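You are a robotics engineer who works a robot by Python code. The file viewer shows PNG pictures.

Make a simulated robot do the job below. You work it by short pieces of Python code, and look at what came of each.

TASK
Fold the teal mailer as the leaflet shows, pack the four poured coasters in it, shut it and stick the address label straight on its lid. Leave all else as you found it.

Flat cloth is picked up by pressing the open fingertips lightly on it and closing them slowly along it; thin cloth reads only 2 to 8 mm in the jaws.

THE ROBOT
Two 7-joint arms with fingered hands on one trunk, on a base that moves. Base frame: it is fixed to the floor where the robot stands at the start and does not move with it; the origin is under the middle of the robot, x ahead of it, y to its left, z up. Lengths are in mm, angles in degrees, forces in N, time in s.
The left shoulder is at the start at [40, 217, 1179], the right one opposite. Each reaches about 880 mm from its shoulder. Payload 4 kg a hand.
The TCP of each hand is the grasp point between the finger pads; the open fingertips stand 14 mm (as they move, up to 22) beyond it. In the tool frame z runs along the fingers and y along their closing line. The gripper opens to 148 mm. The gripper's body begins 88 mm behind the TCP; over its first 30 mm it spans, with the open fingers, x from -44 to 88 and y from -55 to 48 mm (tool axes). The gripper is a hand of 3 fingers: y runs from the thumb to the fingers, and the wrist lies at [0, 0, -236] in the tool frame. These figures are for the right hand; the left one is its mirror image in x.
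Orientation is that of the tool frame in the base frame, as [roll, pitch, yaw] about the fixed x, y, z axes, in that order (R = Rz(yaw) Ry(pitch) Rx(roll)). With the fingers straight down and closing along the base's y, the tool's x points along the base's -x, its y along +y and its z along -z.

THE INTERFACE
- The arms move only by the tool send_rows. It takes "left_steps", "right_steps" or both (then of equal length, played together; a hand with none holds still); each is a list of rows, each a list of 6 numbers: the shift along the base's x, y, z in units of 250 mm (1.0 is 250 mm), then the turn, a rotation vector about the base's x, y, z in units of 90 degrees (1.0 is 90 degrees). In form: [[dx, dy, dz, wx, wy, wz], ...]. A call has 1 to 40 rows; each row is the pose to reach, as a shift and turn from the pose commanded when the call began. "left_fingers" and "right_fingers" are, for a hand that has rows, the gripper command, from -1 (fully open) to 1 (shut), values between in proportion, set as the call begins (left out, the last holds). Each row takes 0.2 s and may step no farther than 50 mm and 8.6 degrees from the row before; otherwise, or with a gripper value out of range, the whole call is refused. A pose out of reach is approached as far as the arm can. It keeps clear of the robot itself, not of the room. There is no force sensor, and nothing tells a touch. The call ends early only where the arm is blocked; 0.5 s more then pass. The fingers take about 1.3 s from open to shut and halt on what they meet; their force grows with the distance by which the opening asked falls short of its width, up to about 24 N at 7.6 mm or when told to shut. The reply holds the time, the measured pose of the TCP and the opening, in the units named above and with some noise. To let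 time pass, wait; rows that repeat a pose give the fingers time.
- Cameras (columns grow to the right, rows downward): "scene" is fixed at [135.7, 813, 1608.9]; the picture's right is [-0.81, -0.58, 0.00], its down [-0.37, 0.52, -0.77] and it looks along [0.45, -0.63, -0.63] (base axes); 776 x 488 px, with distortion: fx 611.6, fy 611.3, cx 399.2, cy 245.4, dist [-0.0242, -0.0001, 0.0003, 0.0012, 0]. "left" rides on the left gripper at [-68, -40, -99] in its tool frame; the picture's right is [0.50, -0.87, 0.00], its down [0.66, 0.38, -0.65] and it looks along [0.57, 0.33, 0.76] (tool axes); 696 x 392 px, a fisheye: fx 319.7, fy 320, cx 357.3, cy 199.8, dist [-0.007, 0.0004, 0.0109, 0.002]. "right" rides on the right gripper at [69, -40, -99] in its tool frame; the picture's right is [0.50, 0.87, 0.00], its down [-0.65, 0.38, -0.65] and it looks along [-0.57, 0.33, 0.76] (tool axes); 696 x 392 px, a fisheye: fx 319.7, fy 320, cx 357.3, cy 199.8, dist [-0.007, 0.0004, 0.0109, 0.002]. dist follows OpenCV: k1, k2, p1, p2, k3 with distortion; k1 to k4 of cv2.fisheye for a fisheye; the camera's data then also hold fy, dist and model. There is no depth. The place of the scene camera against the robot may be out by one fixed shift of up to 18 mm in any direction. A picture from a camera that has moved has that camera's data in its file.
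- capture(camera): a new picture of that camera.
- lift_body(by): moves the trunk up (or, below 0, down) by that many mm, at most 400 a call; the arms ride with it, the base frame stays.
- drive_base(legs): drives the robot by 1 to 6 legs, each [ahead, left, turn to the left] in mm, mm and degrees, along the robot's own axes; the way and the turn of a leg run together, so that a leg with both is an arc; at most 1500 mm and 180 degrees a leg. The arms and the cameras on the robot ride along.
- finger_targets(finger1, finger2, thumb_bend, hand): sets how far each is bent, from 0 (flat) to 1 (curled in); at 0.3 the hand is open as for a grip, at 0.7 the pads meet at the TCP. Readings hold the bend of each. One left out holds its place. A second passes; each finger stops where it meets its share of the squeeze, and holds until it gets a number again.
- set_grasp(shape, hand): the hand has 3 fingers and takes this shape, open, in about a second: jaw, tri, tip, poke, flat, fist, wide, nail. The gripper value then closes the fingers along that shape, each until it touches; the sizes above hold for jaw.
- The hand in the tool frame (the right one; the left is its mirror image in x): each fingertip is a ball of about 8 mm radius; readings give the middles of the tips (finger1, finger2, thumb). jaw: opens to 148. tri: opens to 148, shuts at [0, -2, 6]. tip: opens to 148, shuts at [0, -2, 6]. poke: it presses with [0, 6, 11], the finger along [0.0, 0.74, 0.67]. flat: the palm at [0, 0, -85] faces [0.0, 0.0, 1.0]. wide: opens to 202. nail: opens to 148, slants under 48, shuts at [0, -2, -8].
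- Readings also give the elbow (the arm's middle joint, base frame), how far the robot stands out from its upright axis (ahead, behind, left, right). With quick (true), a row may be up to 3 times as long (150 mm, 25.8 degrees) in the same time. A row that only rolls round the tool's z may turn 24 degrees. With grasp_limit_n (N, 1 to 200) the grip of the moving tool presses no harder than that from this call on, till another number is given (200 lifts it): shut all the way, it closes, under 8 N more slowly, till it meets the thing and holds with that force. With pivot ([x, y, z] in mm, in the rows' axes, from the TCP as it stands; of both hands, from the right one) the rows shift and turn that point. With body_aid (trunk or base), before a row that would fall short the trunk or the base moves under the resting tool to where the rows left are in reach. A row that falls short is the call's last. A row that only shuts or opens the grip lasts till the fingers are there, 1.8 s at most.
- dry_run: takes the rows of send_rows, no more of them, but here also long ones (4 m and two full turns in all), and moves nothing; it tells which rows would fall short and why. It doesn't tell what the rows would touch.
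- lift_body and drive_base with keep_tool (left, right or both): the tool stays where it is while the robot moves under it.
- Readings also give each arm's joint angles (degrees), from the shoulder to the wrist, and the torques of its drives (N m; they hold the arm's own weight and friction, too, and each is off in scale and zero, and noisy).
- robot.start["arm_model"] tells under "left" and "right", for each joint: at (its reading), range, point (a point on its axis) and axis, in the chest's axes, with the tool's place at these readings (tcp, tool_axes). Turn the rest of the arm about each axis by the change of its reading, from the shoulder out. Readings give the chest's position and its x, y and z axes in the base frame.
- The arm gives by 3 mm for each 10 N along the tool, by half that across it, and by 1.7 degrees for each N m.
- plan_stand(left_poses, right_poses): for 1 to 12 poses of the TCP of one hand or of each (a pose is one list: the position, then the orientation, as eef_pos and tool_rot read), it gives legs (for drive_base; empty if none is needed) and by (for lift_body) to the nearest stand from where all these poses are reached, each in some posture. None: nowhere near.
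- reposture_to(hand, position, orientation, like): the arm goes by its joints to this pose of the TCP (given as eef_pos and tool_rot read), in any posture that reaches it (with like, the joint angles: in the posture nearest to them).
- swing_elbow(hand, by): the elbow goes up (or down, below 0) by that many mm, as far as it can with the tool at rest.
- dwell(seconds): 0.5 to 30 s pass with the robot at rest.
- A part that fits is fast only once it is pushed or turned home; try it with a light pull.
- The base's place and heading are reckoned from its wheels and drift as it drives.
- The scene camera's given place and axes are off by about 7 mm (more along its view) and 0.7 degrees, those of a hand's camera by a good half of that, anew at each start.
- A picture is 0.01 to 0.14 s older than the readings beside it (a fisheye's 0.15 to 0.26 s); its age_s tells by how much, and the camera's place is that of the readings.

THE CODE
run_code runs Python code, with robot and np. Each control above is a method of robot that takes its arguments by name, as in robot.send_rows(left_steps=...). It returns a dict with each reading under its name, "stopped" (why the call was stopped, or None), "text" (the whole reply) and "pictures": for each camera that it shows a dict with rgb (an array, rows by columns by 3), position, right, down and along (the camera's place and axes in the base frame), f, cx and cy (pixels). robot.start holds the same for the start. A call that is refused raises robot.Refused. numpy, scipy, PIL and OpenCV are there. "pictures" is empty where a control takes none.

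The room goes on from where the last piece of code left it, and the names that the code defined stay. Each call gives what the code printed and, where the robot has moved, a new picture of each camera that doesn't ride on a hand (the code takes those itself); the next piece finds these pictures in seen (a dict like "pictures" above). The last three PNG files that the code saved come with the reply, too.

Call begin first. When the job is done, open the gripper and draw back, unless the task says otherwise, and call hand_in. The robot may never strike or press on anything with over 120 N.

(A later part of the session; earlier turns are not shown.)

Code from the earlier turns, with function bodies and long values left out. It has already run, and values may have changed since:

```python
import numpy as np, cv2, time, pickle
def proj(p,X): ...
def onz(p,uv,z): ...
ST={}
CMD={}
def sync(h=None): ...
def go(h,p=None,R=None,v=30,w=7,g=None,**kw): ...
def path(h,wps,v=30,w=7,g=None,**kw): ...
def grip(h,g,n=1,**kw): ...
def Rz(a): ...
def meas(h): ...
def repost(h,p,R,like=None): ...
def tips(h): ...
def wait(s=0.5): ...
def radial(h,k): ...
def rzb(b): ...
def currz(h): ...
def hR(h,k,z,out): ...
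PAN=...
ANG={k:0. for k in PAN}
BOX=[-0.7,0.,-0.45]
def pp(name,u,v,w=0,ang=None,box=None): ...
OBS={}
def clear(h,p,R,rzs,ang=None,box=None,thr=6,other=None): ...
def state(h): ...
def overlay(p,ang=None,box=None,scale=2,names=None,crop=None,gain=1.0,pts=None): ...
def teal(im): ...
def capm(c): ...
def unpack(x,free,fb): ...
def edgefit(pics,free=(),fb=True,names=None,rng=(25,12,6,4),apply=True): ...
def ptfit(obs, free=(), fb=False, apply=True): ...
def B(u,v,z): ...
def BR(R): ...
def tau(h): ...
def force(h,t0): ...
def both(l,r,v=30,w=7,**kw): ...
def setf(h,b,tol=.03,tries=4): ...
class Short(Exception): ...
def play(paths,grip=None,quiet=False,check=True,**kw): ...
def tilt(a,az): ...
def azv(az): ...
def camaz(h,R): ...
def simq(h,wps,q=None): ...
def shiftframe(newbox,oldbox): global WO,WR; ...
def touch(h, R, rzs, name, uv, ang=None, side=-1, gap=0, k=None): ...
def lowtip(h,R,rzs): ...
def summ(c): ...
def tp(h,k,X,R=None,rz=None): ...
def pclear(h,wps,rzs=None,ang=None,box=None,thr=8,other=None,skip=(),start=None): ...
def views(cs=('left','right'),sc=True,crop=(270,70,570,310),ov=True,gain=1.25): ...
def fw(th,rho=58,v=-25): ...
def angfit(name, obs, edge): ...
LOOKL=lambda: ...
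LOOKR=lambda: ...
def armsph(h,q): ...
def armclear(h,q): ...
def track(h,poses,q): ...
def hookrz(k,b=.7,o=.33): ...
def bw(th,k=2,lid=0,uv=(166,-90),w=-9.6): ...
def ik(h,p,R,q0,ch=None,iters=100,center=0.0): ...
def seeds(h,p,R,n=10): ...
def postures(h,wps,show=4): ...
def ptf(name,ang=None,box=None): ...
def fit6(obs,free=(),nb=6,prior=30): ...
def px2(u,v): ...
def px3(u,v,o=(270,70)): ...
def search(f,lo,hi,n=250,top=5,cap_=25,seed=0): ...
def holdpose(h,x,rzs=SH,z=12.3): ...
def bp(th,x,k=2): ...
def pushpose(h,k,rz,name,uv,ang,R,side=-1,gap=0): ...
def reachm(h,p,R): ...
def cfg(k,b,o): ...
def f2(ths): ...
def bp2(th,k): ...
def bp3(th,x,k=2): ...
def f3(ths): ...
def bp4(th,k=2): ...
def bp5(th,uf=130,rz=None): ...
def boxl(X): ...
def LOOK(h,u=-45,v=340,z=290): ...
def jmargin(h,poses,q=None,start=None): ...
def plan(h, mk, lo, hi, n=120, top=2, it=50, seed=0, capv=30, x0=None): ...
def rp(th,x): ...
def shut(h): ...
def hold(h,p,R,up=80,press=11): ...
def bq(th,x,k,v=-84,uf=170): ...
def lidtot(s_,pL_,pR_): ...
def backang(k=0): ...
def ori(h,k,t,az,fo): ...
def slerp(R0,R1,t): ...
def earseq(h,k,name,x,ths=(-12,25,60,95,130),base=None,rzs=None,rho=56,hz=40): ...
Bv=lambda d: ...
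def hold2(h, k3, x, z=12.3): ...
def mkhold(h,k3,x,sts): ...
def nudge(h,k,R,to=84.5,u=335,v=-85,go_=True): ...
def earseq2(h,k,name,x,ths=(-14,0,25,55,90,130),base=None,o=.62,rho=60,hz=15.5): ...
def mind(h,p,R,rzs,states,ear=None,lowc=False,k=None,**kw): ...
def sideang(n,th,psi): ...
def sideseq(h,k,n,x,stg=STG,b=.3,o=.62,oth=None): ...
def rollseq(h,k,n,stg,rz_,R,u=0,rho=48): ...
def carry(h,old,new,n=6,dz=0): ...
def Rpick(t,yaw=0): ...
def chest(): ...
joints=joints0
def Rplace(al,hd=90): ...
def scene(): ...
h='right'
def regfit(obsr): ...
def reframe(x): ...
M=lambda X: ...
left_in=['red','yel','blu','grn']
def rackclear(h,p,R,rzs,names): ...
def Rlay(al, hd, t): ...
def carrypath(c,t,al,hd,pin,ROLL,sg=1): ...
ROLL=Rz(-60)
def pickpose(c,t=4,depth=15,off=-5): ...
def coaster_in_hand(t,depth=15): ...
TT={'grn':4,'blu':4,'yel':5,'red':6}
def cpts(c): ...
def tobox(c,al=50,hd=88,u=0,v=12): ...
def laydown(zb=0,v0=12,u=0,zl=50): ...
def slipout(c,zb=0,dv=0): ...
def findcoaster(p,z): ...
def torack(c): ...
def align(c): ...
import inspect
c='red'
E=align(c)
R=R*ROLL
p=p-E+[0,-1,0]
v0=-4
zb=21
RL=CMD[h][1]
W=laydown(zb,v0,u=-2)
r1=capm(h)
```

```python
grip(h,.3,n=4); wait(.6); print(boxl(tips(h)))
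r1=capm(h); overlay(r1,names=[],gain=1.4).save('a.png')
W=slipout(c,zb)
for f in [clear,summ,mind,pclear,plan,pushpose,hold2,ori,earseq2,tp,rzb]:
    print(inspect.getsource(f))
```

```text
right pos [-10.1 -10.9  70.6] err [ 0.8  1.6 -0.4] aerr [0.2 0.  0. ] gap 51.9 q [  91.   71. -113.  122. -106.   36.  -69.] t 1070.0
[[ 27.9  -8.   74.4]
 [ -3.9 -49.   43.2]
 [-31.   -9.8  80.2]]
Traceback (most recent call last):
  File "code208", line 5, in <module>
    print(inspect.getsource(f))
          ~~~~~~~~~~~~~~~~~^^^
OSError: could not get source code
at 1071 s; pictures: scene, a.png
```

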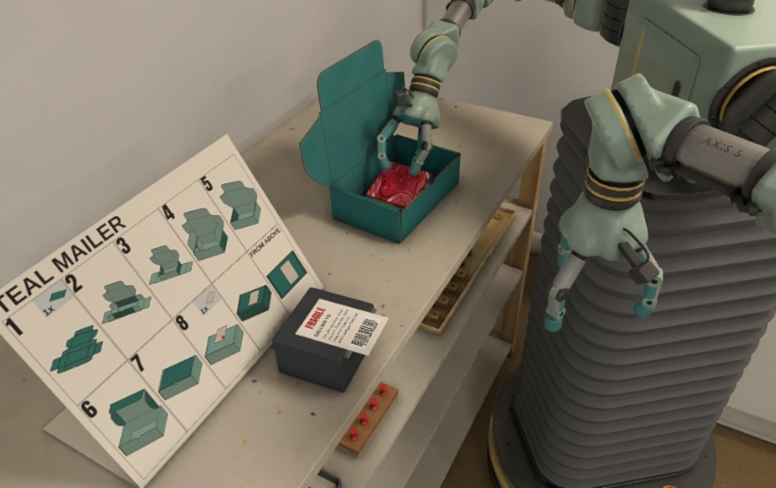

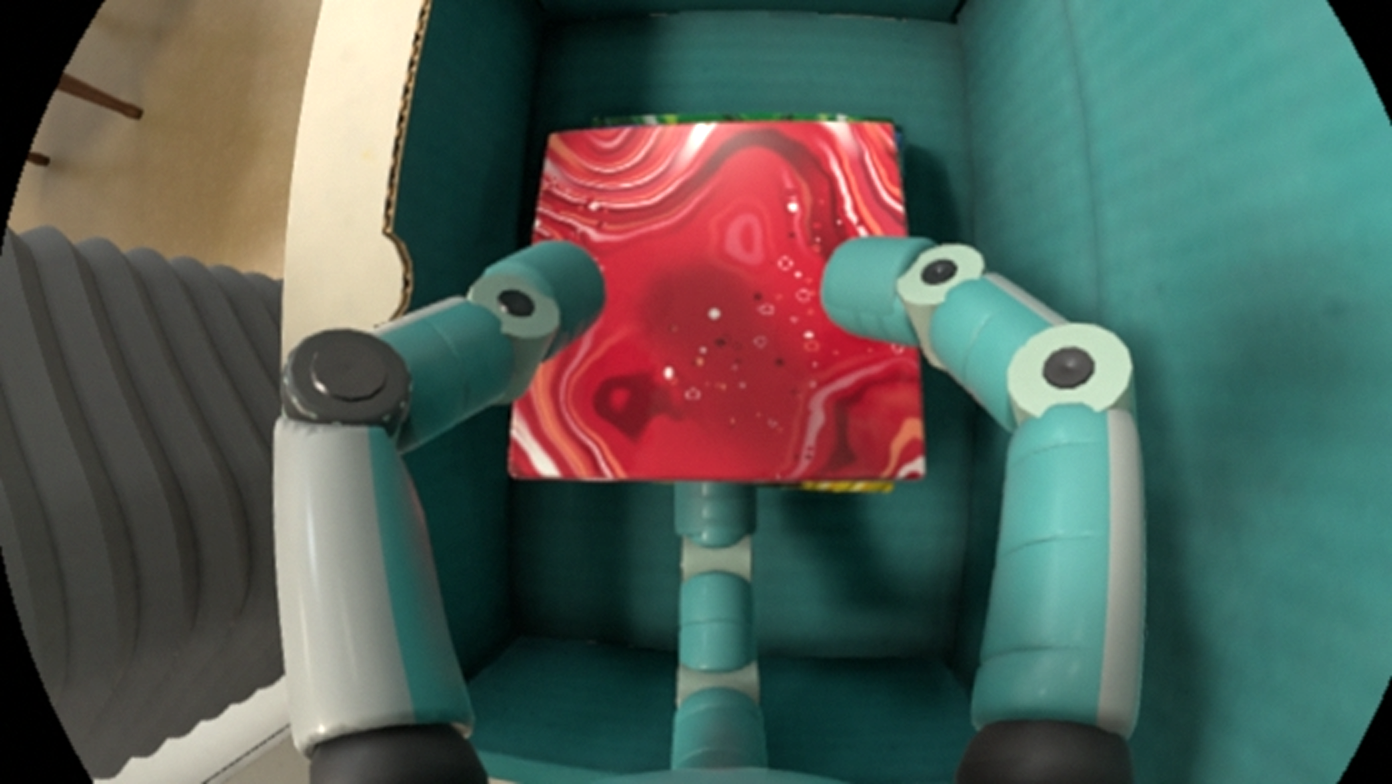

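```python
rzs=currz(h); print(rzs)
print(summ(clear(h,*meas(h),rzs,thr=15)))
for p_,R_ in slipout(c,zb): print(summ(clear(h,p_,R_,rzs,thr=15)))
print('alt')
x0=boxl(tips(h))[1]
ALT=[tp(h,1,B(x0[0],x0[1]+v,z+zb),Rlay(al,88,TT[c])*ROLL) for v,z,al in ((0,20,60),(-5,18,68),(-12,17,76),(-19,19,82))]
for p_,R_ in ALT: print(summ(clear(h,p_,R_,rzs,thr=15)), boxl(np.array([p_+R_.apply(radial(h,j)*rzs[j][0]+[0,0,rzs[j][1]]) for j in range(3)])).round(0).tolist())
print(simq(h,ALT))
print(PAN.keys() if isinstance(PAN,dict) else PAN)
print({k:PAN[k] for k in ('lid','tuck','dustL','dustR','back','front')})
```

```text
[(33.9238, 6.2), (35.3692, 6.1), (34.6, 5.5)]
{'feR': (11.1, 'f1_1'), 'beR': (10.1, 'f1_1'), 'sideR': (6.6, 'f1_0'), 'stripR': (-0.1, 'f1_0'), 'inR': (-0.1, 'f1_0')}
{'feR': (10.2, 'f1_1'), 'beR': (9.6, 'f1_1'), 'sideR': (6.6, 'f1_0'), 'stripR': (-0.3, 'f1_0'), 'inR': (-0.3, 'f1_0')}
{'feR': (9.2, 'f1_1'), 'beR': (8.2, 'f1_1'), 'sideR': (3.7, 'f1_1'), 'stripR': (-3.0, 'f1_1'), 'inR': (-3.3, 'f1_1')}
{'feR': (9.0, 'f1_1'), 'beR': (9.0, 'f1_1'), 'sideR': (1.2, 'f1_1'), 'stripR': (-4.5, 'f1_1'), 'inR': (-4.5, 'f1_1')}
alt
{'sideR': (14.2, 'f1_0'), 'stripR': (7.5, 'f1_0'), 'inR': (7.5, 'f1_0')} [[27.0, -3.0, 64.0], [-4.0, -49.0, 41.0], [-32.0, -4.0, 71.0]]
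{'stripR': (8.3, 'f1_1'), 'inR': (8.3, 'f1_1')} [[27.0, -5.0, 56.0], [-4.0, -54.0, 39.0], [-32.0, -6.0, 62.0]]
{'sideR': (14.5, 'f1_1'), 'stripR': (7.7, 'f1_1'), 'inR': (7.7, 'f1_1')} [[27.0, -10.0, 48.0], [-4.0, -61.0, 38.0], [-32.0, -10.0, 54.0]]
{'sideR': (13.9, 'f1_1'), 'stripR': (7.8, 'f1_1'), 'inR': (7.8, 'f1_1')} [[27.0, -17.0, 44.0], [-4.0, -68.0, 40.0], [-32.0, -15.0, 51.0]]
end [ 101.   52. -120.  112. -105.   69.  -70.    0.] min [-108.   48.  -70.] max [ 119. -105.   69.  -67.    0.]
dict_keys(['floor', 'front', 'back', 'lid', 'tuck', 'feL', 'beL', 'sideL', 'stripL', 'inL', 'dustL', 'feR', 'beR', 'sideR', 'stripR', 'inR', 'dustR'])
{'lid': ('back', (150, 0), (0, -1, 0), [(150, -107), (298, -107), (298, 107), (150, 107)]), 'tuck': ('lid', (298, 0), (0, -1, 0), [(298, -102), (348, -102), (360, -96), (366, -84), (366, 84), (360, 96), (348, 102), (298, 102)]), 'dustL': ('lid', (0, 107), (1, 0, 0), [(151, 107), (155, 124), (168, 141), (190, 157), (214, 170), (270, 170), (291, 107)]), 'dustR': ('lid', (0, -107), (-1, 0, 0), [(151, -107), (155, -124), (168, -141), (190, -157), (214, -170), (270, -170), (291, -107)]), 'back': ('floor', (76.3, 0), (0, -1, 0), [(76.3, -115), (150, -115), (150, 115), (76.3, 115)]), 'front': ('floor', (-76.3, 0), (0, 1, 0), [(-76.3, -115), (-76.3, 115), (-148.5, 115), (-148.5, -115)])}
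at 1071 s; pictures: none, as the robot has not moved
```

```python
ALT=[tp(h,1,B(x0[0],x0[1]+v,z+zb),Rlay(al,88,TT[c])*ROLL) for v,z,al in ((0,21,57),(-5,19,64),(-12,18,71),(-19,20,77))]
for p_,R_ in ALT: print(summ(clear(h,p_,R_,rzs,thr=15)), boxl(np.array([p_+R_.apply(radial(h,j)*rzs[j][0]+[0,0,rzs[j][1]]) for j in range(3)])).round(0).tolist())
path(h,ALT,v=4,w=3); 
r1=capm(h); overlay(r1,names=[],gain=1.4).save('a.png')
go(h,ALT[-1][0]+[0,3,30],ALT[-1][1],v=10);go(h,ALT[-1][0]+[0,10,100],ALT[-1][1],v=15)
go(h,B(0,-10,150),Rlay(55,88,4)*ROLL,v=15)
r1=capm(h); overlay(r1,gain=1.4).save('b.png')
```

```text
{'sideR': (11.8, 'f1_0'), 'stripR': (5.1, 'f1_0'), 'inR': (5.1, 'f1_0')} [[27.0, -4.0, 68.0], [-4.0, -49.0, 42.0], [-32.0, -6.0, 74.0]]
{'sideR': (12.7, 'f1_1'), 'stripR': (5.7, 'f1_1'), 'inR': (5.7, 'f1_1')} [[27.0, -7.0, 60.0], [-4.0, -54.0, 40.0], [-32.0, -7.0, 66.0]]
{'sideR': (10.6, 'f1_1'), 'stripR': (3.7, 'f1_1'), 'inR': (3.7, 'f1_1')} [[27.0, -12.0, 53.0], [-4.0, -61.0, 39.0], [-32.0, -11.0, 60.0]]
{'sideR': (9.8, 'f1_1'), 'stripR': (3.9, 'f1_1'), 'inR': (3.9, 'f1_1')} [[27.0, -17.0, 50.0], [-4.0, -68.0, 41.0], [-32.0, -17.0, 56.0]]
right pos [-11.7 -18.7  55.6] err [-0.1  0.9  0.7] aerr [0.1 0.1 0. ] gap 52.0 q [ 102.   55. -120.  115. -106.   64.  -68.] t 1073.3
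right pos [-10.7 -15.6  83.8] err [ 0.9  1.  -1.1] aerr [0.1 0.1 0. ] gap 52.0 q [ 106.   56. -119.  116. -104.   68.  -70.] t 1074.5
right pos [-11.2  -8.4 156.1] err [0.4 1.1 1.2] aerr [0.1 0.1 0. ] gap 52.0 q [ 113.   55. -116.  115.  -98.   76.  -74.] t 1076.0
right pos [ -6.9   5.5 150.8] err [0.9 0.4 0.8] aerr [ 0.  -0.1  0.2] gap 52.0 q [ 106.   67. -112.  124. -104.   53.  -66.] t 1077.4
at 1077 s; pictures: scene, a.png, b.png
```

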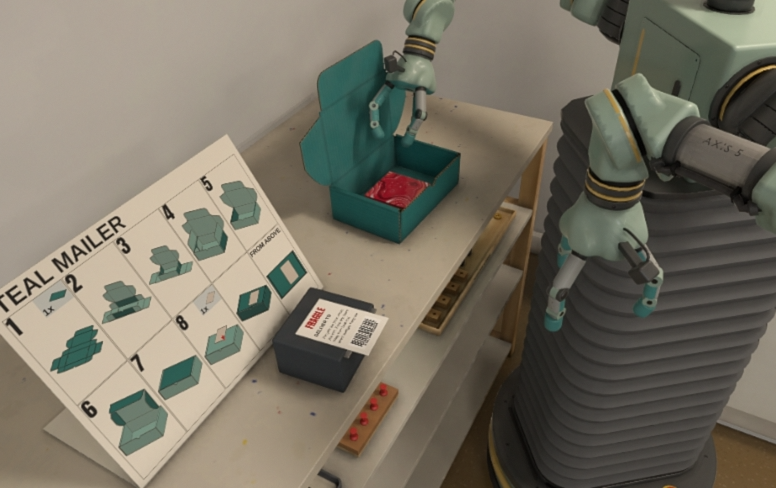

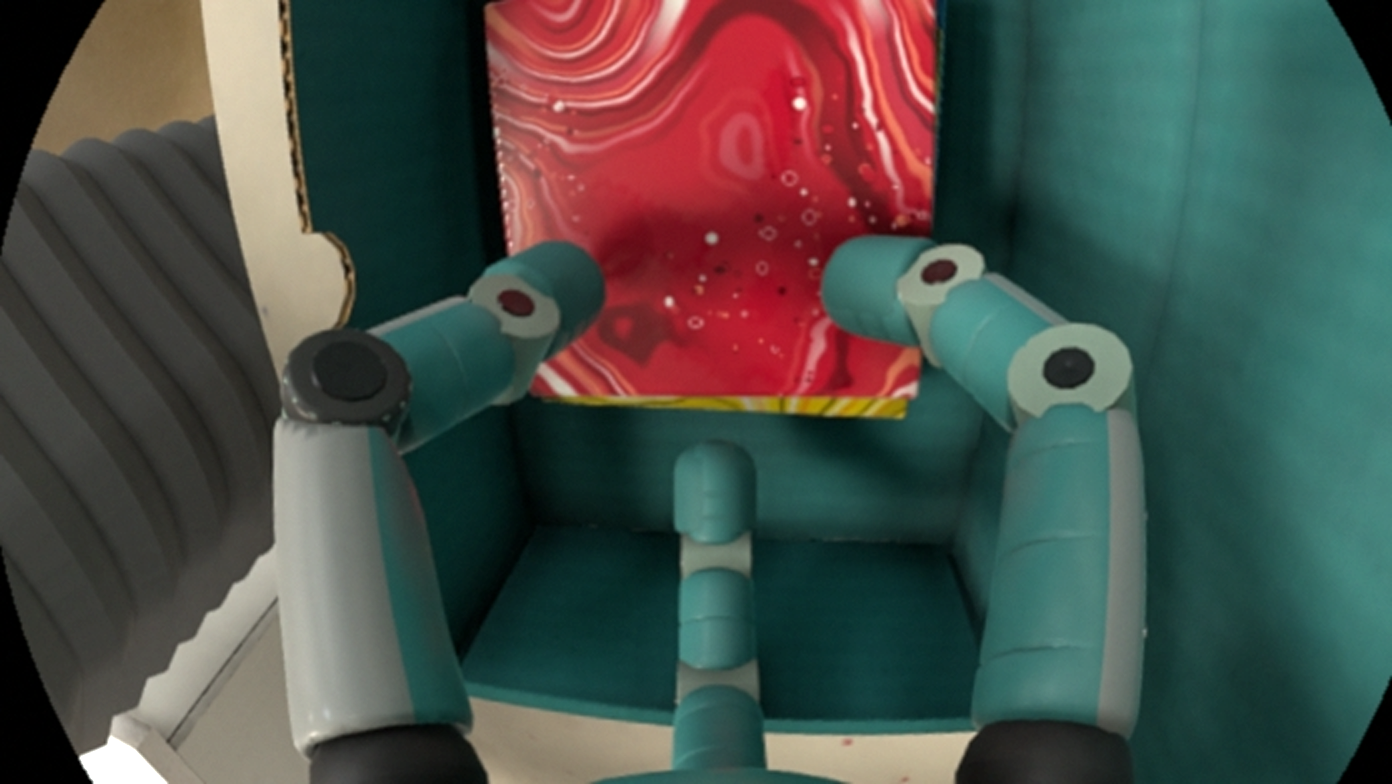

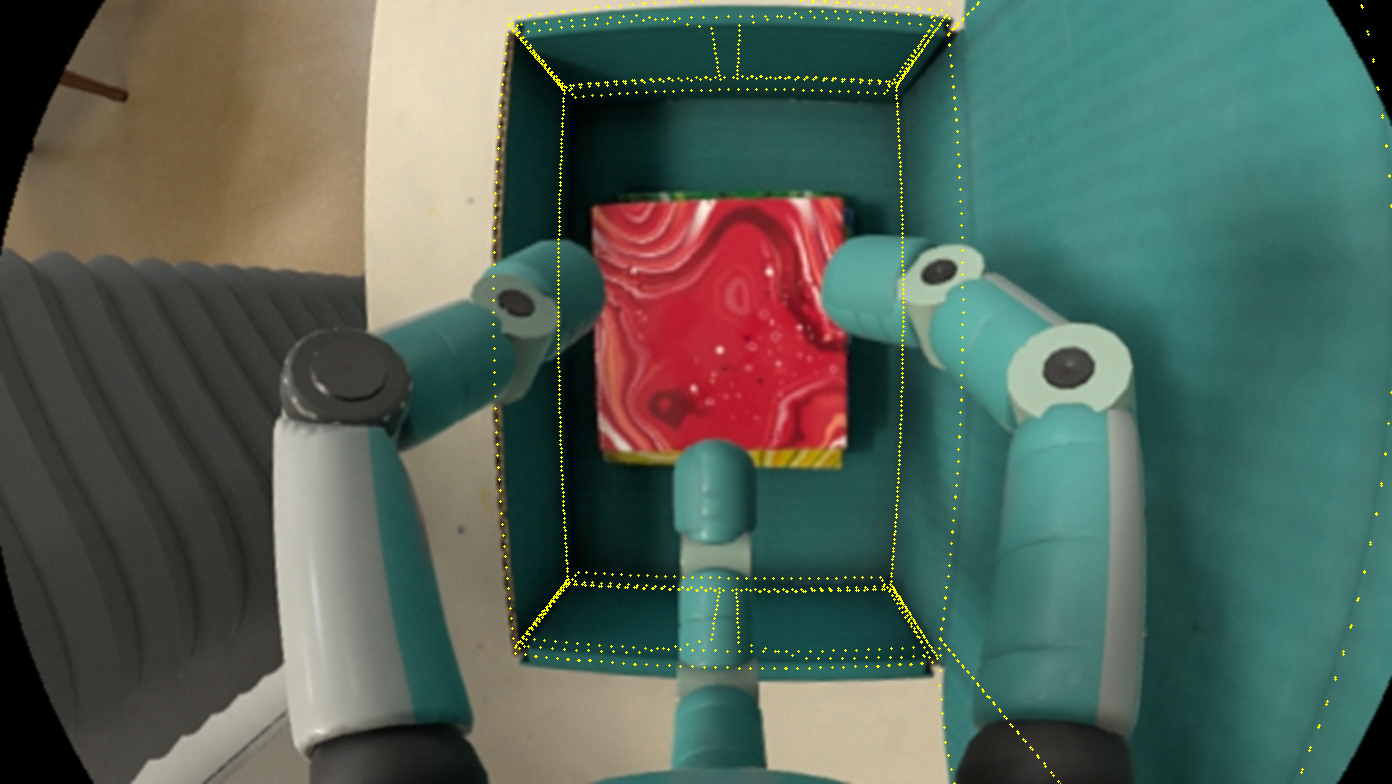

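```python
BOX[0]+=0.5; BOX[1]-=3.3
overlay(r1,gain=1.4).save('a.png')
sc=scene(); overlay(sc,scale=4,crop=(280,25,480,255),gain=1.3).save('b.png')
def pframe(name,ang):
    o=np.ravel(pp(name,0,0,0,ang)); return o,np.array([np.ravel(pp(name,*e,ang))-o for e in np.eye(3)])
def pinch(h,k,name,uv,adir,ang,ns=1,off=3.0):
    # adir: in-plane direction (deg, flat frame) from the pinch point toward the wrist; ns=+1: single finger on the inner face
    o,F=pframe(name,ang); P=o+uv[0]*F[0]+uv[1]*F[1]
    z=-(np.cos(np.radians(adir))*F[0]+np.sin(np.radians(adir))*F[1]); n=ns*F[2]
    R=hR(h,k,z,n); return P-off*n-6*z,R
print(pframe('tuck',ANG))
print(state('left')[0:2], ST.keys() if hasattr(ST,'keys') else ST)
for k in (0,1,2):
  for ns in (1,-1):
    for v_,ad in ((0,0),(-60,-25)):
        W=[pinch(h,k,'tuck',(348,v_),ad,dict(ANG,tuck=t),ns) for t in (0,25,50,75,100)]
        print(k,ns,v_,simq(h,[(W[0][0]+[-100,0,60],slerp(CMD[h][1],W[0][1],.6)),(W[0][0]+[0,0,50],W[0][1])]+W))
```

```text
(array([ 56.4,   7.6, -73.2]), array([[ 0.1, -0. ,  1. ],
       [ 0.1,  1. ,  0. ],
       [-1. ,  0.1,  0.1]]))
('left', array([-438.6,  328.7,  200.3])) dict_keys(['stopped', 'taken', 'time_s', 'left_eef_pos', 'left_tool_rot', 'left_finger_gap', 'left_shape', 'left_bend', 'left_fingertips', 'left_joint angles', 'left_joint torques', 'left_elbow', 'right_eef_pos', 'right_tool_rot', 'right_finger_gap', 'right_shape', 'right_bend', 'right_fingertips', 'right_joint angles', 'right_joint torques', 'right_elbow', 'trunk travel left (down, up)', 'robot x, y, heading', 'stands out', 'chest position', 'chest axes', 'arm_model', "left joints allow a turn about the tool's z of", "right joints allow a turn about the tool's z of", 'left hand out of reach, approached as far as the arm can', 'right hand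 out of reach, approached as far as the arm can'])
0 1 0 end [ 121.   -4. -146.  130. -163.  137. -171.   62.] min [-163.   55. -171.] max [134. -78. 137. -86. 173.]
0 1 -60 end [ 127.   -1. -146.  143. -163.  131. -171.  120.] min [-163.   50. -171.] max [143. -85. 131. -82. 143.]
0 -1 0 end [ 119.   -4. -146.  125. -163.  139.   -1.   57.] min [-163.   63.  -92.] max [133. -89. 139.   2.  57.]
0 -1 -60 end [ 127.    0. -146.  143. -163.  130.    6.  121.] min [-163.   60.  -78.] max [143. -88. 130.   6. 121.]
1 1 0 end [ 120.   -4. -146.  126. -163.  139.   59.   55.] min [-163.   63.  -55.] max [133. -94. 139.  61.  55.]
1 1 -60 end [ 128.    0. -146.  143. -163.  129.   66.  119.] min [-163.   60.  -59.] max [143. -89. 129.  66. 119.]
1 -1 0 end [ 119.   -4. -146.  125. -163.  139. -121.   57.] min [-163.   61. -171.] max [133. -82. 139. -86.  75.]
1 -1 -60 end [ 127.    0. -146.  143. -163.  130. -114.  121.] min [-163.   59. -171.] max [143. -86. 130. -83. 121.]
2 1 0 end [ 120.   -4. -146.  126. -163.  139.  -61.   55.] min [-163.   62. -153.] max [133. -85. 139. -59.  55.]
2 1 -60 end [ 128.    0. -146.  143. -163.  129.  -54.  119.] min [-163.   59. -140.] max [143. -87. 129. -54. 119.]
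2 -1 0 end [ 119.   -4. -146.  125. -163.  139.  119.   57.] min [-163.   58.  -51.] max [133. -99. 139. 122.  57.]
2 -1 -60 end [ 127.    0. -146.  143. -163.  130.  126.  121.] min [-163.   57.  -56.] max [143. -90. 130. 126. 121.]
at 1077 s; pictures: a.png, b.png
```

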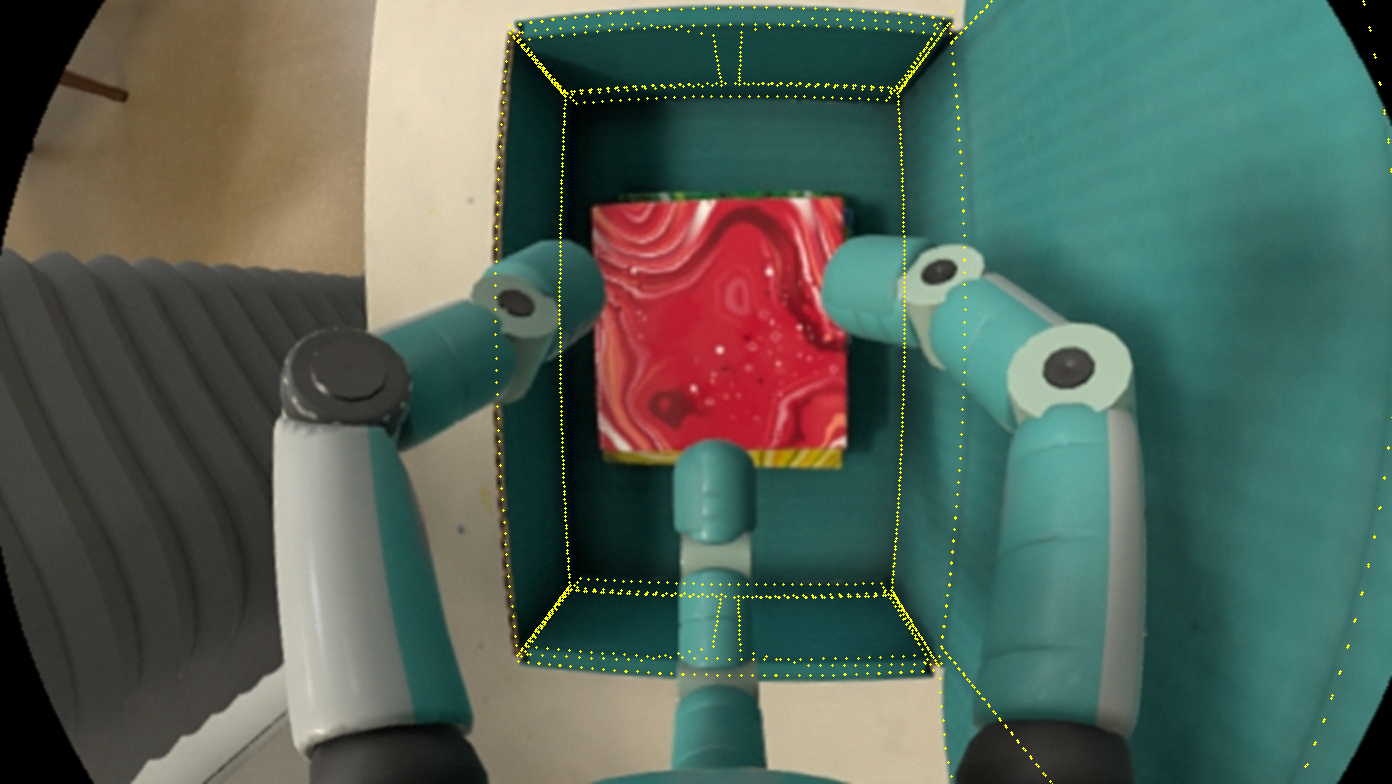

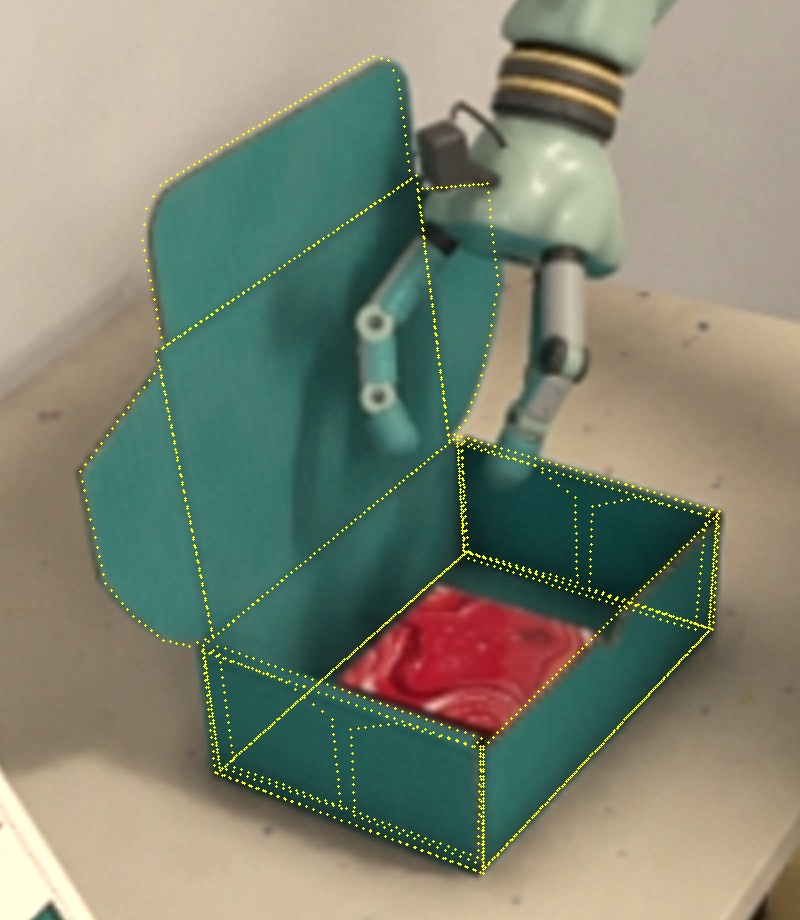

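```python
ANG['lid']=-3
def dustseq(h,ad=45,uv=(258,152),k=1,ns=1,tuck=60,almax=45,a0=None):
    s=1 if h=='left' else -1; nm='dustL' if s>0 else 'dustR'; out=[]; l0=ANG['lid']
    for ph,al in ((0,l0),(20,l0),(45,l0),(70,l0+2),(97,l0+4),(97,20),(95,almax)):
        a=dict(ANG,tuck=tuck,lid=al,dustL=ph,dustR=ph)
        out.append(pinch(h,k,nm,(uv[0],s*uv[1]),s*ad,a,ns)+(a,))
    return out
print(joints('left'),joints('right'))
import time
for hyp in [(-560,50,343,-4),(-560,50,450,-4),(-640,55,400,-4)]:
    HYP=hyp; print('HYP',hyp)
    for hh in ('right','left'):
        W=[w[:2] for w in dustseq(hh)]
        t0=time.time(); print(hh); postures(hh,W,show=2)
    W=[pinch('right',1,'tuck',(348,-40),-20,dict(ANG,tuck=t),1) for t in (0,25,50,75,95)]
    print('tuck'); postures('right',W,show=2)
HYP=None
for w in dustseq('left'): print(summ(clear('left',w[0],w[1],[(13,6)]*3,ang=w[2],thr=25)))
```

```text
[ 127.8   65.9 -116.2  137.3  138.8 -103.3  -49.8] [ 105.8   67.3 -112.1  123.8 -104.3   52.7  -66.3]
HYP (-560, 50, 343, -4)
right
  m1 [  77.   13.  -13.   32.  119. -142. -171.] -> [  46.   30.  -86.  127.    1. -119.  -24.] arm 69 table
left
  m1 [  77.   14.  -16.   34.  122. -140. -171.] -> [  48.   29.  -88.  127.    3. -122.  -20.] arm -22 printer
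tuck
  none; seeds 0
HYP (-560, 50, 450, -4)
right
  none; seeds 4
left
  none; seeds 4
tuck
  none; seeds 1
HYP (-640, 55, 400, -4)
right
  none; seeds 0
left
  none; seeds 0
tuck
  none; seeds 0
{'dustL': (0.5, 'f0_tip'), 'leaflet': (-2.9, 'wrist')}
{'dustL': (0.5, 'f0_tip'), 'leaflet': (12.8, 'cam')}
{'dustL': (0.5, 'f0_tip')}
{'dustL': (0.5, 'f0_tip')}
{'tuck': (15.4, 'f2_1'), 'dustL': (0.5, 'f0_tip')}
{'tuck': (15.4, 'f2_1'), 'dustL': (0.5, 'f0_tip')}
{'front': (5.2, 'f0_1'), 'tuck': (16.8, 'f2_1'), 'feL': (6.5, 'f0_1'), 'sideL': (3.8, 'f0_1'), 'stripL': (3.9, 'f0_1'), 'inL': (7.4, 'f0_1'), 'dustL': (0.5, 'f0_tip')}
at 1077 s; pictures: none, as the robot has not moved
```

```python
from scipy.spatial.transform import Rotation as Rot
def pinch(h,k,name,uv,adir,ang,ns=1,off=3.0,lean=0,roll=0):
    o,F=pframe(name,ang); P=o+uv[0]*F[0]+uv[1]*F[1]
    d=np.cos(np.radians(adir))*F[0]+np.sin(np.radians(adir))*F[1]; n=F[2]
    cl,sl=np.cos(np.radians(lean)),np.sin(np.radians(lean))
    z=-(cl*d+sl*n); m=ns*(cl*n-sl*d)
    m=Rot.from_rotvec(z*np.radians(roll)).apply(m)
    R=hR(h,k,z,m); return P-off*m-6*z,R
def dustseq(h,k=1,ns=1,uv=(258,150),tuck=60,almax=40,ad=(18,40),ln=(20,-8)):
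    s=1 if h=='left' else -1; nm='dustL' if s>0 else 'dustR'; out=[]; l0=ANG['lid']
    for ph,al in ((0,l0),(20,l0),(45,l0),(70,l0+2),(97,l0+4),(97,20),(95,almax)):
        a=dict(ANG,tuck=tuck,lid=al,dustL=ph,dustR=ph); t=min(ph/95,1)
        out.append(pinch(h,k,nm,(uv[0],s*uv[1]),s*(ad[0]*(1-t)+ad[1]*t),a,ns,lean=ln[0]*(1-t)+ln[1]*t)+(a,))
    return out
def tuckseq(h,k=1,ns=1,v=-20,ad=-15,ln=(20,-22),ths=(0,15,30,50,75,95),uf=348):
    return [pinch(h,k,'tuck',(uf,v),ad,dict(ANG,tuck=t),ns,lean=ln[0]+(ln[1]-ln[0])*t/95)+(dict(ANG,tuck=t),) for t in ths]
for hyp in [(-545,48,343,-4),(-545,48,440,-4)]:
    HYP=hyp; print('HYP',hyp)
    for k in (0,1,2):
      for ns in (1,-1):
        W=[w[:2] for w in dustseq('left',k,ns)]
        print('dust',k,ns); postures('left',W,show=1)
        W=[w[:2] for w in tuckseq('right',k,ns)]
        print('   tuck'); postures('right',W,show=1)
HYP=None
for w in dustseq('left'): print(summ(clear('left',w[0],w[1],[(13,6)]*3,ang=w[2],thr=25)))
```

```text
HYP (-545, 48, 343, -4)
dust 0 1
  m7 [ 88.  34. -75.  80. 116. -96. -41.] -> [  76.   33. -113.  136.   28. -127.  124.] arm 88 printer
   tuck
  m19 [  97.   12.  -70.   64.  120. -111.  -29.] -> [  77.   26.  -80.  125.   48. -104.  -10.] arm 188 table
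dust 0 -1
  none; seeds 6
   tuck
  m2 [  82.    2.  -35.   66.  111. -148.  168.] -> [  47.   11.  -43.  125.   42. -114.  136.] arm 44 table
dust 1 1
  m7 [  84.   32.  -67.   80.  115. -103. -158.] -> [  70.   34. -106.  136.   25. -124.   -4.] arm 62 printer
   tuck
  m19 [  99.   13.  -74.   64.  121. -108. -150.] -> [  81.   27.  -85.  125.   49. -102. -127.] arm 207 table
dust 1 -1
  m8 [  74.   28.  -48.   82.  112. -121.   29.] -> [  57.   35.  -91.  136.   18. -118.  160.] arm 9 printer
   tuck
  m19 [  85.    5.  -42.   66.  112. -139.   44.] -> [  51.   16.  -50.  125.   44. -113.   23.] arm 61 table
dust 2 1
  none; seeds 5
   tuck
  m19 [  95.   11.  -66.   64.  118. -115.   93.] -> [  73.   26.  -76.  125.   48. -105.  107.] arm 169 table
dust 2 -1
  m8 [  76.   29.  -53.   82.  112. -116.  -93.] -> [  61.   34.  -95.  136.   20. -120.   45.] arm 23 printer
   tuck
  m19 [  87.    7.  -48.   66.  113. -133.  -78.] -> [  56.   19.  -56.  125.   45. -111.  -91.] arm 82 table
HYP (-545, 48, 440, -4)
dust 0 1
  m17 [ 79.  34. -78.  81. 106. -85. -46.] -> [  57.   34. -107.  123.    5. -111.  113.] arm 94 printer
   tuck
  m24 [  87.   15.  -72.   71.  109. -102.  -30.] -> [ 64.  27. -84. 120.  30. -95. -13.] arm 216 table
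dust 0 -1
  none; seeds 7
   tuck
  m12 [  69.    1.  -31.   73.   97. -142.  160.] -> [ 36.  15. -48. 120.  23. -93. 130.] arm 114 table
dust 1 1
  m8 [  73.   33.  -67.   81.  103.  -93. -164.] -> [  49.   35.  -97.  123.   -0. -105.  -17.] arm 73 printer
   tuck
  m20 [  89.   15.  -76.   71.  110.  -99. -152.] -> [  68.   27.  -89.  120.   30.  -95. -128.] arm 233 table
dust 1 -1
  m17 [  63.   27.  -46.   82.   99. -111.   20.] -> [ 35.  34. -79. 123.  -8. -95. 146.] arm 50 printer
   tuck
  m24 [  72.    5.  -40.   73.   99. -134.   38.] -> [ 40.  18. -54. 120.  24. -94.  17.] arm 124 table
dust 2 1
  m1 [ 77.  34. -73.  81. 105. -89.  75.] -> [ 10.  23. -46. 123. -17. -70. 171.] arm 40 printer
   tuck
  m24 [  84.   14.  -67.   71.  107. -106.   91.] -> [ 61.  26. -79. 120.  29. -95. 103.] arm 199 table
dust 2 -1
  m17 [  92.   35. -100.   82.  112.  -68. -110.] -> [  70.   27. -125.  123.   18. -123.   74.] arm 131 leaflet
   tuck
  m24 [  74.    8.  -46.   73.  101. -127.  -83.] -> [ 44.  21. -59. 120.  25. -94. -97.] arm 135 table
{'lid': (16.4, 'f2_1'), 'tuck': (21.1, 'f2_1'), 'dustL': (-0.1, 'f0_tip')}
{'lid': (20.3, 'f2_1'), 'dustL': (0.2, 'f0_tip')}
{'lid': (24.1, 'f2_2'), 'dustL': (0.4, 'f0_tip')}
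{'dustL': (0.5, 'f0_tip')}
{'tuck': (19.5, 'f2_0'), 'dustL': (0.4, 'f0_tip')}
{'tuck': (19.5, 'f2_0'), 'dustL': (0.4, 'f0_tip')}
{'front': (24.6, 'f0_1'), 'tuck': (21.0, 'f2_0'), 'sideL': (22.9, 'f0_1'), 'stripL': (22.9, 'f0_1'), 'dustL': (0.4, 'f0_tip')}
at 1077 s; pictures: none, as the robot has not moved
```

```python
print(ST['stands out'],ST['trunk travel left (down, up)'],ST['robot x, y, heading'],ST['chest position'])
print(OBS)
go(h,B(-40,-60,200),Rlay(65,88,4)*ROLL,v=25)
r=robot.lift_body(by=95); print(r['stopped'])
r=robot.drive_base(legs=[[0,0,-41],[-42,141,0]]); print(r['stopped'], r['robot x, y, heading'], r['chest position'])
wait(.5); sync('left'); sync('right'); print(CMD['left'][0],CMD['right'][0],joints('left'),joints('right'))
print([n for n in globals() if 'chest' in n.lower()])
```

```text
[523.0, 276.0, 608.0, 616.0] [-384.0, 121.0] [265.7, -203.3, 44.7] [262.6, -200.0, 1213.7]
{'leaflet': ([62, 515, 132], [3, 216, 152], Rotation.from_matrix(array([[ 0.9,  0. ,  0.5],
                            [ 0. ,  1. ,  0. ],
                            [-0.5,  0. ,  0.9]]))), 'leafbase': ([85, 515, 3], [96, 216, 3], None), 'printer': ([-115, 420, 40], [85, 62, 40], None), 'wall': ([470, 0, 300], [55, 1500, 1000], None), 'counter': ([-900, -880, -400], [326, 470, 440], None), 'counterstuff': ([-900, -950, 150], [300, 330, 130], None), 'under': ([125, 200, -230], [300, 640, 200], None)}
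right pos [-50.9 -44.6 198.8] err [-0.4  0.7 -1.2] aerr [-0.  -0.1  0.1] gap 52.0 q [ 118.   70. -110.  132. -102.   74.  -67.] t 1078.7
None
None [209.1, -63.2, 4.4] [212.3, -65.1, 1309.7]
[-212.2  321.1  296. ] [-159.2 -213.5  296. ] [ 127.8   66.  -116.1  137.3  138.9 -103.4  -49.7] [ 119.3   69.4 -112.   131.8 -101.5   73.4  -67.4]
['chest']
at 1085 s; pictures: scene
```

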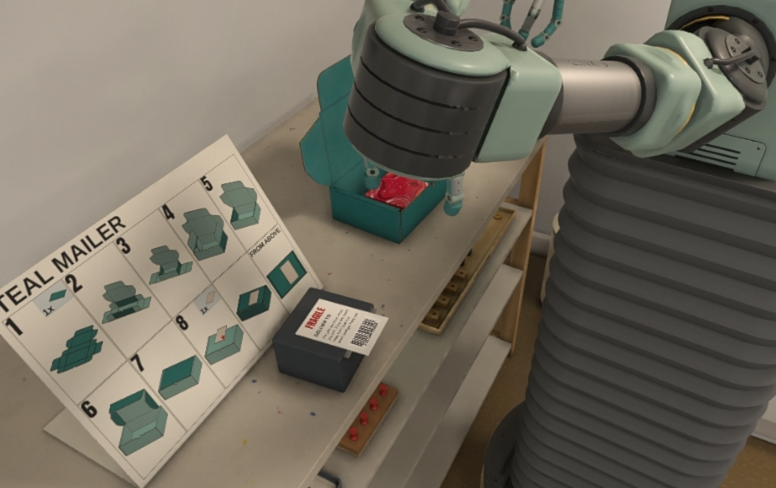

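```python
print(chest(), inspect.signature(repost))
def back(w,d): return (w[0]-w[1].apply([0,0,d]),w[1])
DL=dustseq('left',0,1); DR=dustseq('right',0,1); TK=tuckseq('right',0,1)
SL=(B(-70,190,210),DL[0][1]); SR=(B(-90,-190,250),DR[0][1])
print('L',simq('left',[SL,back(DL[0],80)]+[w[:2] for w in DL]))
print(pclear('left',[SL,back(DL[0],80)],thr=40))
P=postures('right',[SR,back(DR[0],80)]+[w[:2] for w in DR],show=4); print(type(P))
P2=postures('right',[SR,(B(-30,-60,330),TK[0][1]),back(TK[0],50)]+[w[:2] for w in TK],show=4)
for wl,wr in zip(DL,DR):
    print(summ(clear('left',wl[0],wl[1],[(13,6)]*3,ang=wl[2],thr=40,other=('right',wr[0],wr[1],[(13,6)]*3))))
print(state('left'))
```

```text
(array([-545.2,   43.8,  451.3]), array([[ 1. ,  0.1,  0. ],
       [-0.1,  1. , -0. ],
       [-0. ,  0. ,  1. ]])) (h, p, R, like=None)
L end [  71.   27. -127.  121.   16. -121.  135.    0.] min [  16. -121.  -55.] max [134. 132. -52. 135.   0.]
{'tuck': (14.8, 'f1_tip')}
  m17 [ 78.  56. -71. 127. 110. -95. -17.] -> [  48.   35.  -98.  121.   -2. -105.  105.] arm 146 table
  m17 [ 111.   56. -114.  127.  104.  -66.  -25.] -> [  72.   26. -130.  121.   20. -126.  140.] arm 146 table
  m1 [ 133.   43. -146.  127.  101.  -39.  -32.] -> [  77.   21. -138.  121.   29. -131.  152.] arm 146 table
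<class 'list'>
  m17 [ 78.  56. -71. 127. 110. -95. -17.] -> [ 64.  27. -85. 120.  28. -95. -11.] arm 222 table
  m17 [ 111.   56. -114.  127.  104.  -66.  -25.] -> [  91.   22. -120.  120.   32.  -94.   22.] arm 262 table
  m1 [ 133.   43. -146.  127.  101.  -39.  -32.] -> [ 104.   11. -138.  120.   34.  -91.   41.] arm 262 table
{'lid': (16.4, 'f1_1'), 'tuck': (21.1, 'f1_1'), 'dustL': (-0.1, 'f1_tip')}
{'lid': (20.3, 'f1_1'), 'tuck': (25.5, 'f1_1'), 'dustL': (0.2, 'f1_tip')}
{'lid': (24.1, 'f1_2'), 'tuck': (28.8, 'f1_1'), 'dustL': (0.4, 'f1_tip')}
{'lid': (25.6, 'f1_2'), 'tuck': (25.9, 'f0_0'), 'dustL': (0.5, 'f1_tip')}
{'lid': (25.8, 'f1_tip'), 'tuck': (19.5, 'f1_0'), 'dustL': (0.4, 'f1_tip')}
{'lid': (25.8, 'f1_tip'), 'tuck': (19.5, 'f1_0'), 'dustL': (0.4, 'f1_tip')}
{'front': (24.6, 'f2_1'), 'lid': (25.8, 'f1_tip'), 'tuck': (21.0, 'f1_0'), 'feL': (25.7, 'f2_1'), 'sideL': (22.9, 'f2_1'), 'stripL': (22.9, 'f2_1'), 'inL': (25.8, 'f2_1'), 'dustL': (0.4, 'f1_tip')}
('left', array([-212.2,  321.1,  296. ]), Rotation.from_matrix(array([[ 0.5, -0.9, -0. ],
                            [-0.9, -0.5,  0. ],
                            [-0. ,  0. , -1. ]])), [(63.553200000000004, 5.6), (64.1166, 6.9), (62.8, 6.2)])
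at 1085 s; pictures: none, as the robot has not moved
```

```python
repost('right',np.array([-130,-260,290.]),SR[1],like=[108,56,-110,127,104,-68,-25])
go('left',*SL,g=.3); go('right',*SR,g=.3)
views()
pl=capm('left'); pr=capm('right'); overlay(pl,gain=1.3).save('a.png'); overlay(pr,gain=1.3).save('b.png')
```

```text
right pos [-129.4 -260.8  289.1] err [ 0.6 -0.8 -0.9] aerr [ 0.   0.  -0.1] gap 52.1 q [ 114.   71. -108.  125.  119.  -79.  -39.] t 1091.3
left pos [-64.  203.9 209. ] err [-0.3 -2.2 -1. ] aerr [ 0.2  0.2 -0.1] gap 51.7 q [ 101.   54. -109.  121.  100.  -66.  -29.] t 1093.3
right pos [-108.6 -171.3  250.7] err [0.6 0.4 0.7] aerr [-0.1 -0.  -0. ] gap 52.1 q [ 107.   57. -108.  128.  105.  -71.  -23.] t 1094.8
at 1095 s; pictures: scene, c.png, a.png, b.png
```

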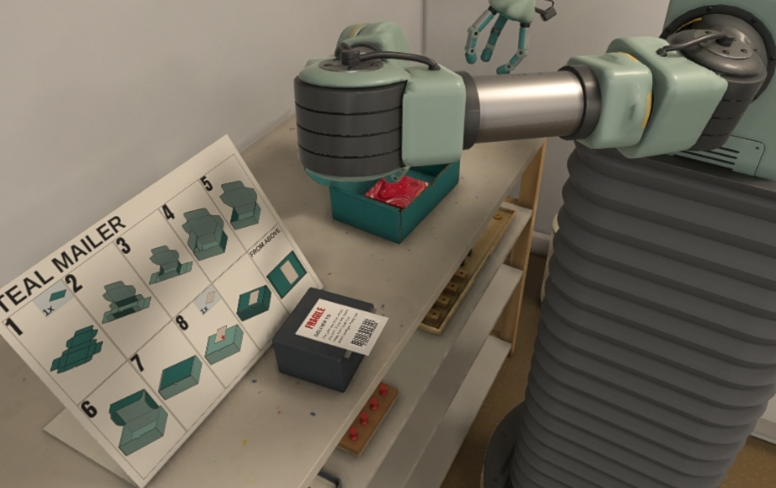

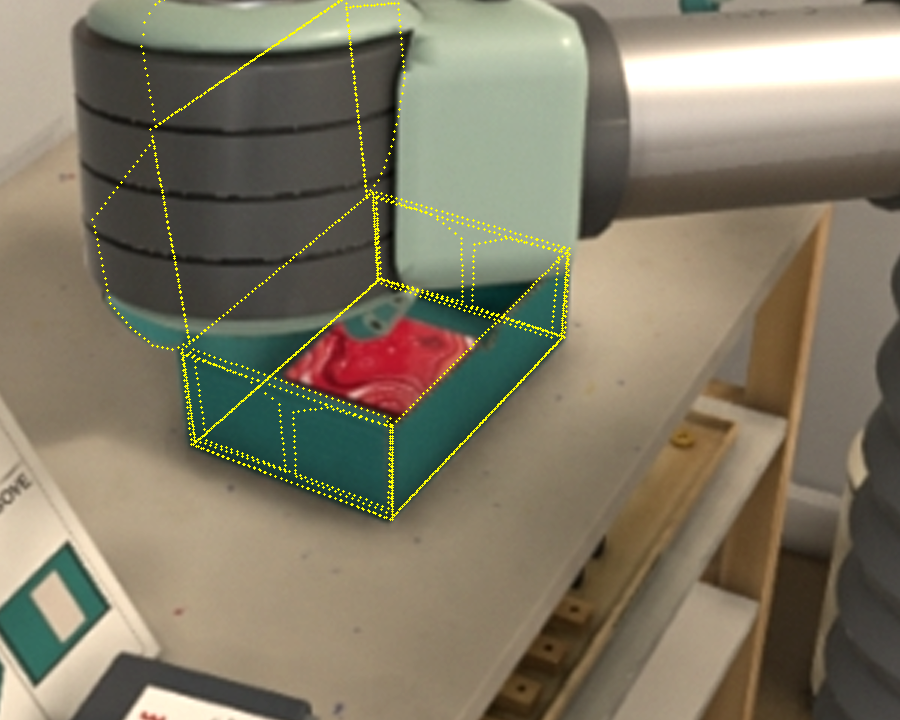

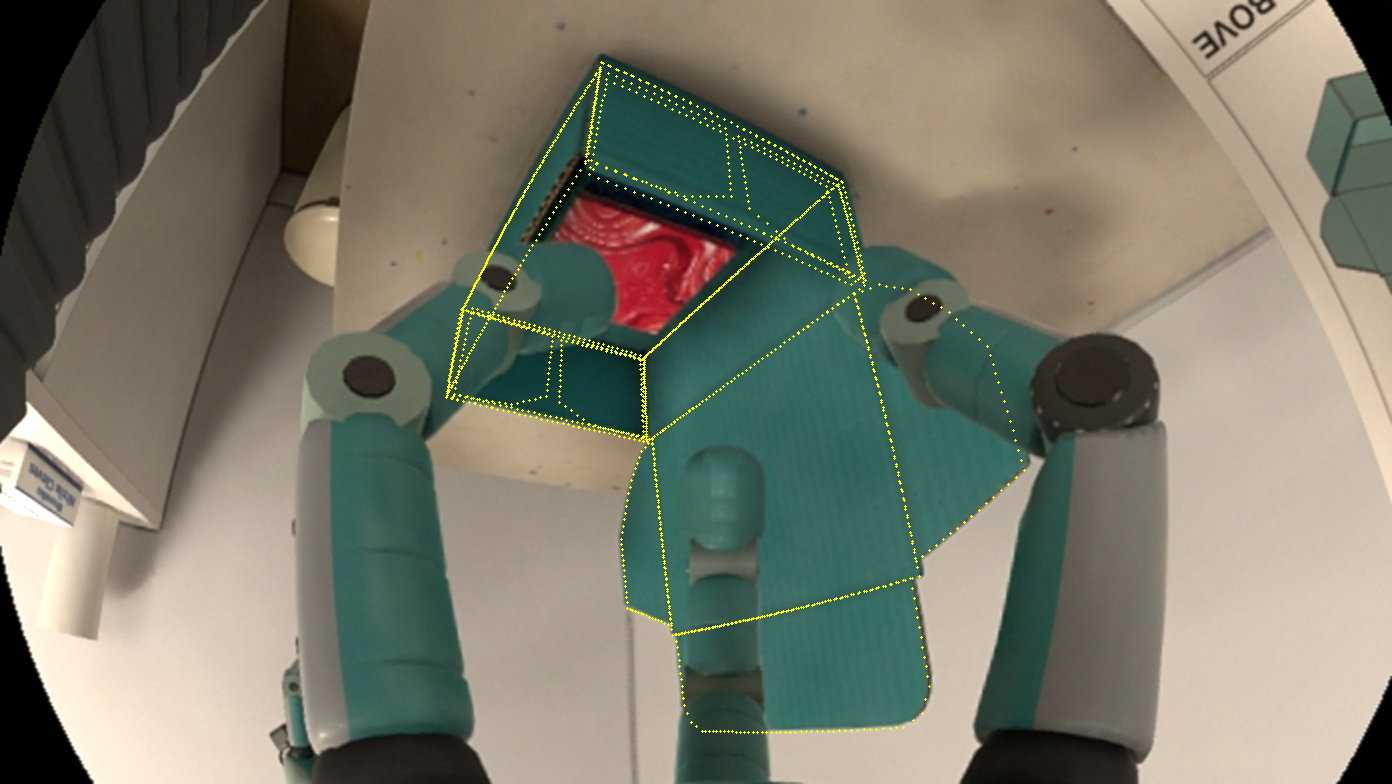

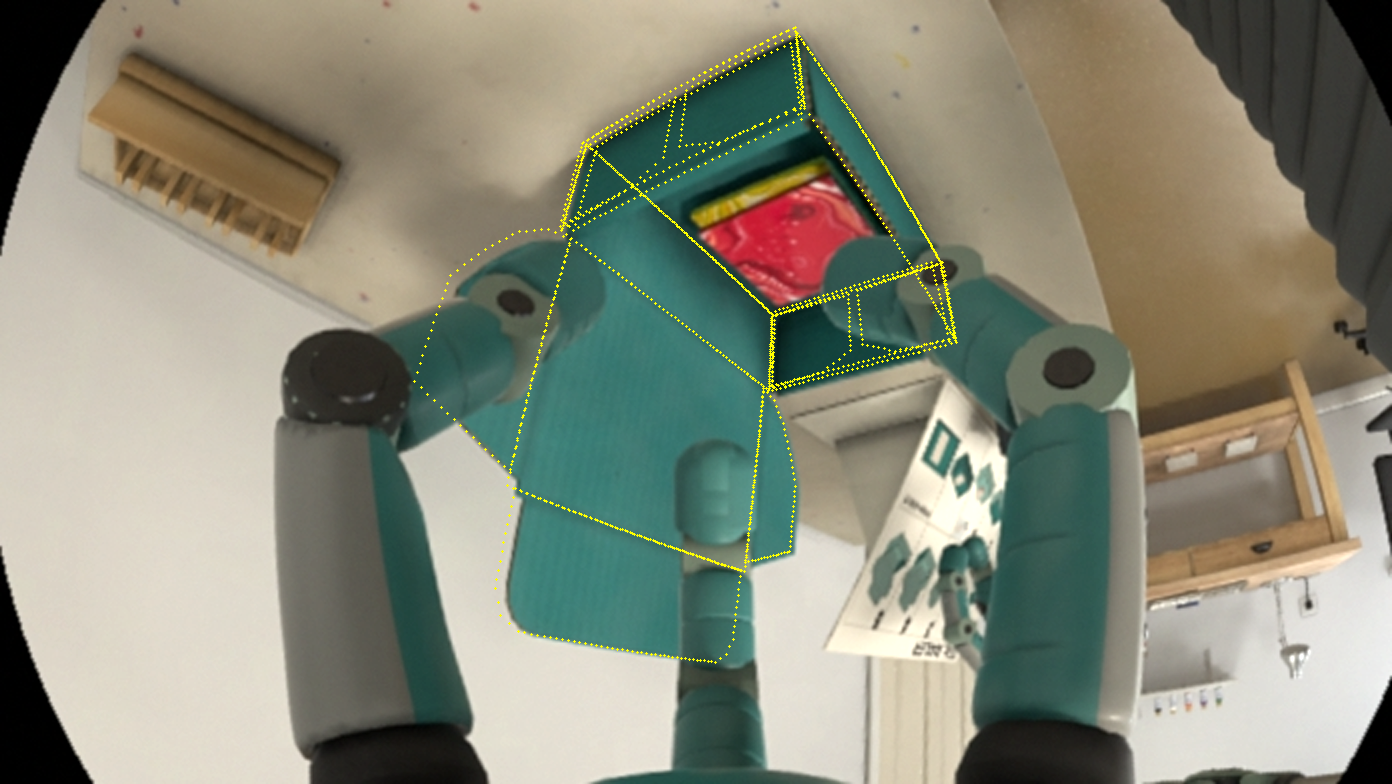

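```python
from PIL import Image, ImageDraw
def zoomsheet(items,fn='a.png',half=16,sc=7,gain=1.5):
    n=len(items); cols=6; rows=(n+cols-1)//cols; S=2*half*sc
    im=Image.new('RGB',(cols*S,rows*S))
    for i,(p,X) in enumerate(items):
        uv=proj(p,X)[0]; x0,y0=int(round(uv[0]))-half,int(round(uv[1]))-half
        t=Image.fromarray(np.clip(p['rgb'].astype(float)*gain,0,255).astype('uint8')).crop((x0,y0,x0+2*half,y0+2*half)).resize((S,S),Image.BICUBIC)
        d=ImageDraw.Draw(t); cx,cy=(uv[0]-x0+.5)*sc,(uv[1]-y0+.5)*sc
        d.ellipse([cx-2,cy-2,cx+2,cy+2],fill=(255,0,0)); d.text((2,2),str(i),fill=(255,255,0)); d.rectangle([0,0,S-1,S-1],outline=(255,255,255))
        im.paste(t,((i%cols)*S,(i//cols)*S)); ZS[i]=(p,x0-(i%cols)*2*half,y0-(i//cols)*2*half,sc)
    im.save(fn)
ZS={}
def zs(i,x,y): p,x0,y0,sc=ZS[i]; return p,np.array([x0+x/sc-.5,y0+y/sc-.5])
def feat(f,ang=None,box=None):
    if f[0]=='B':
        b=BOX if box is None else box; return Rz(b[2]).apply(np.array(f[1:],float))+[b[0],b[1],0]
    return np.ravel(pp(f[0],f[1],f[2],f[3] if len(f)>3 else 0,ang,box))
FT=[(pl,('B',-77,119,0)),(pl,('B',77,119,0)),(pl,('dustL',270,170)),(pl,('lid',298,107)),(pl,('dustR',270,-170)),(pl,('B',-77,-118,76)),
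    (pr,('B',-77,-119,0)),(pr,('B',77,-119,0)),(pr,('lid',298,-107)),(pr,('dustL',270,170)),(pr,('B',-77,118,76)),(pr,('tuck',360,-96))]
zoomsheet([(p,feat(f)) for p,f in FT])
```

```text
at 1095 s; pictures: a.png
```

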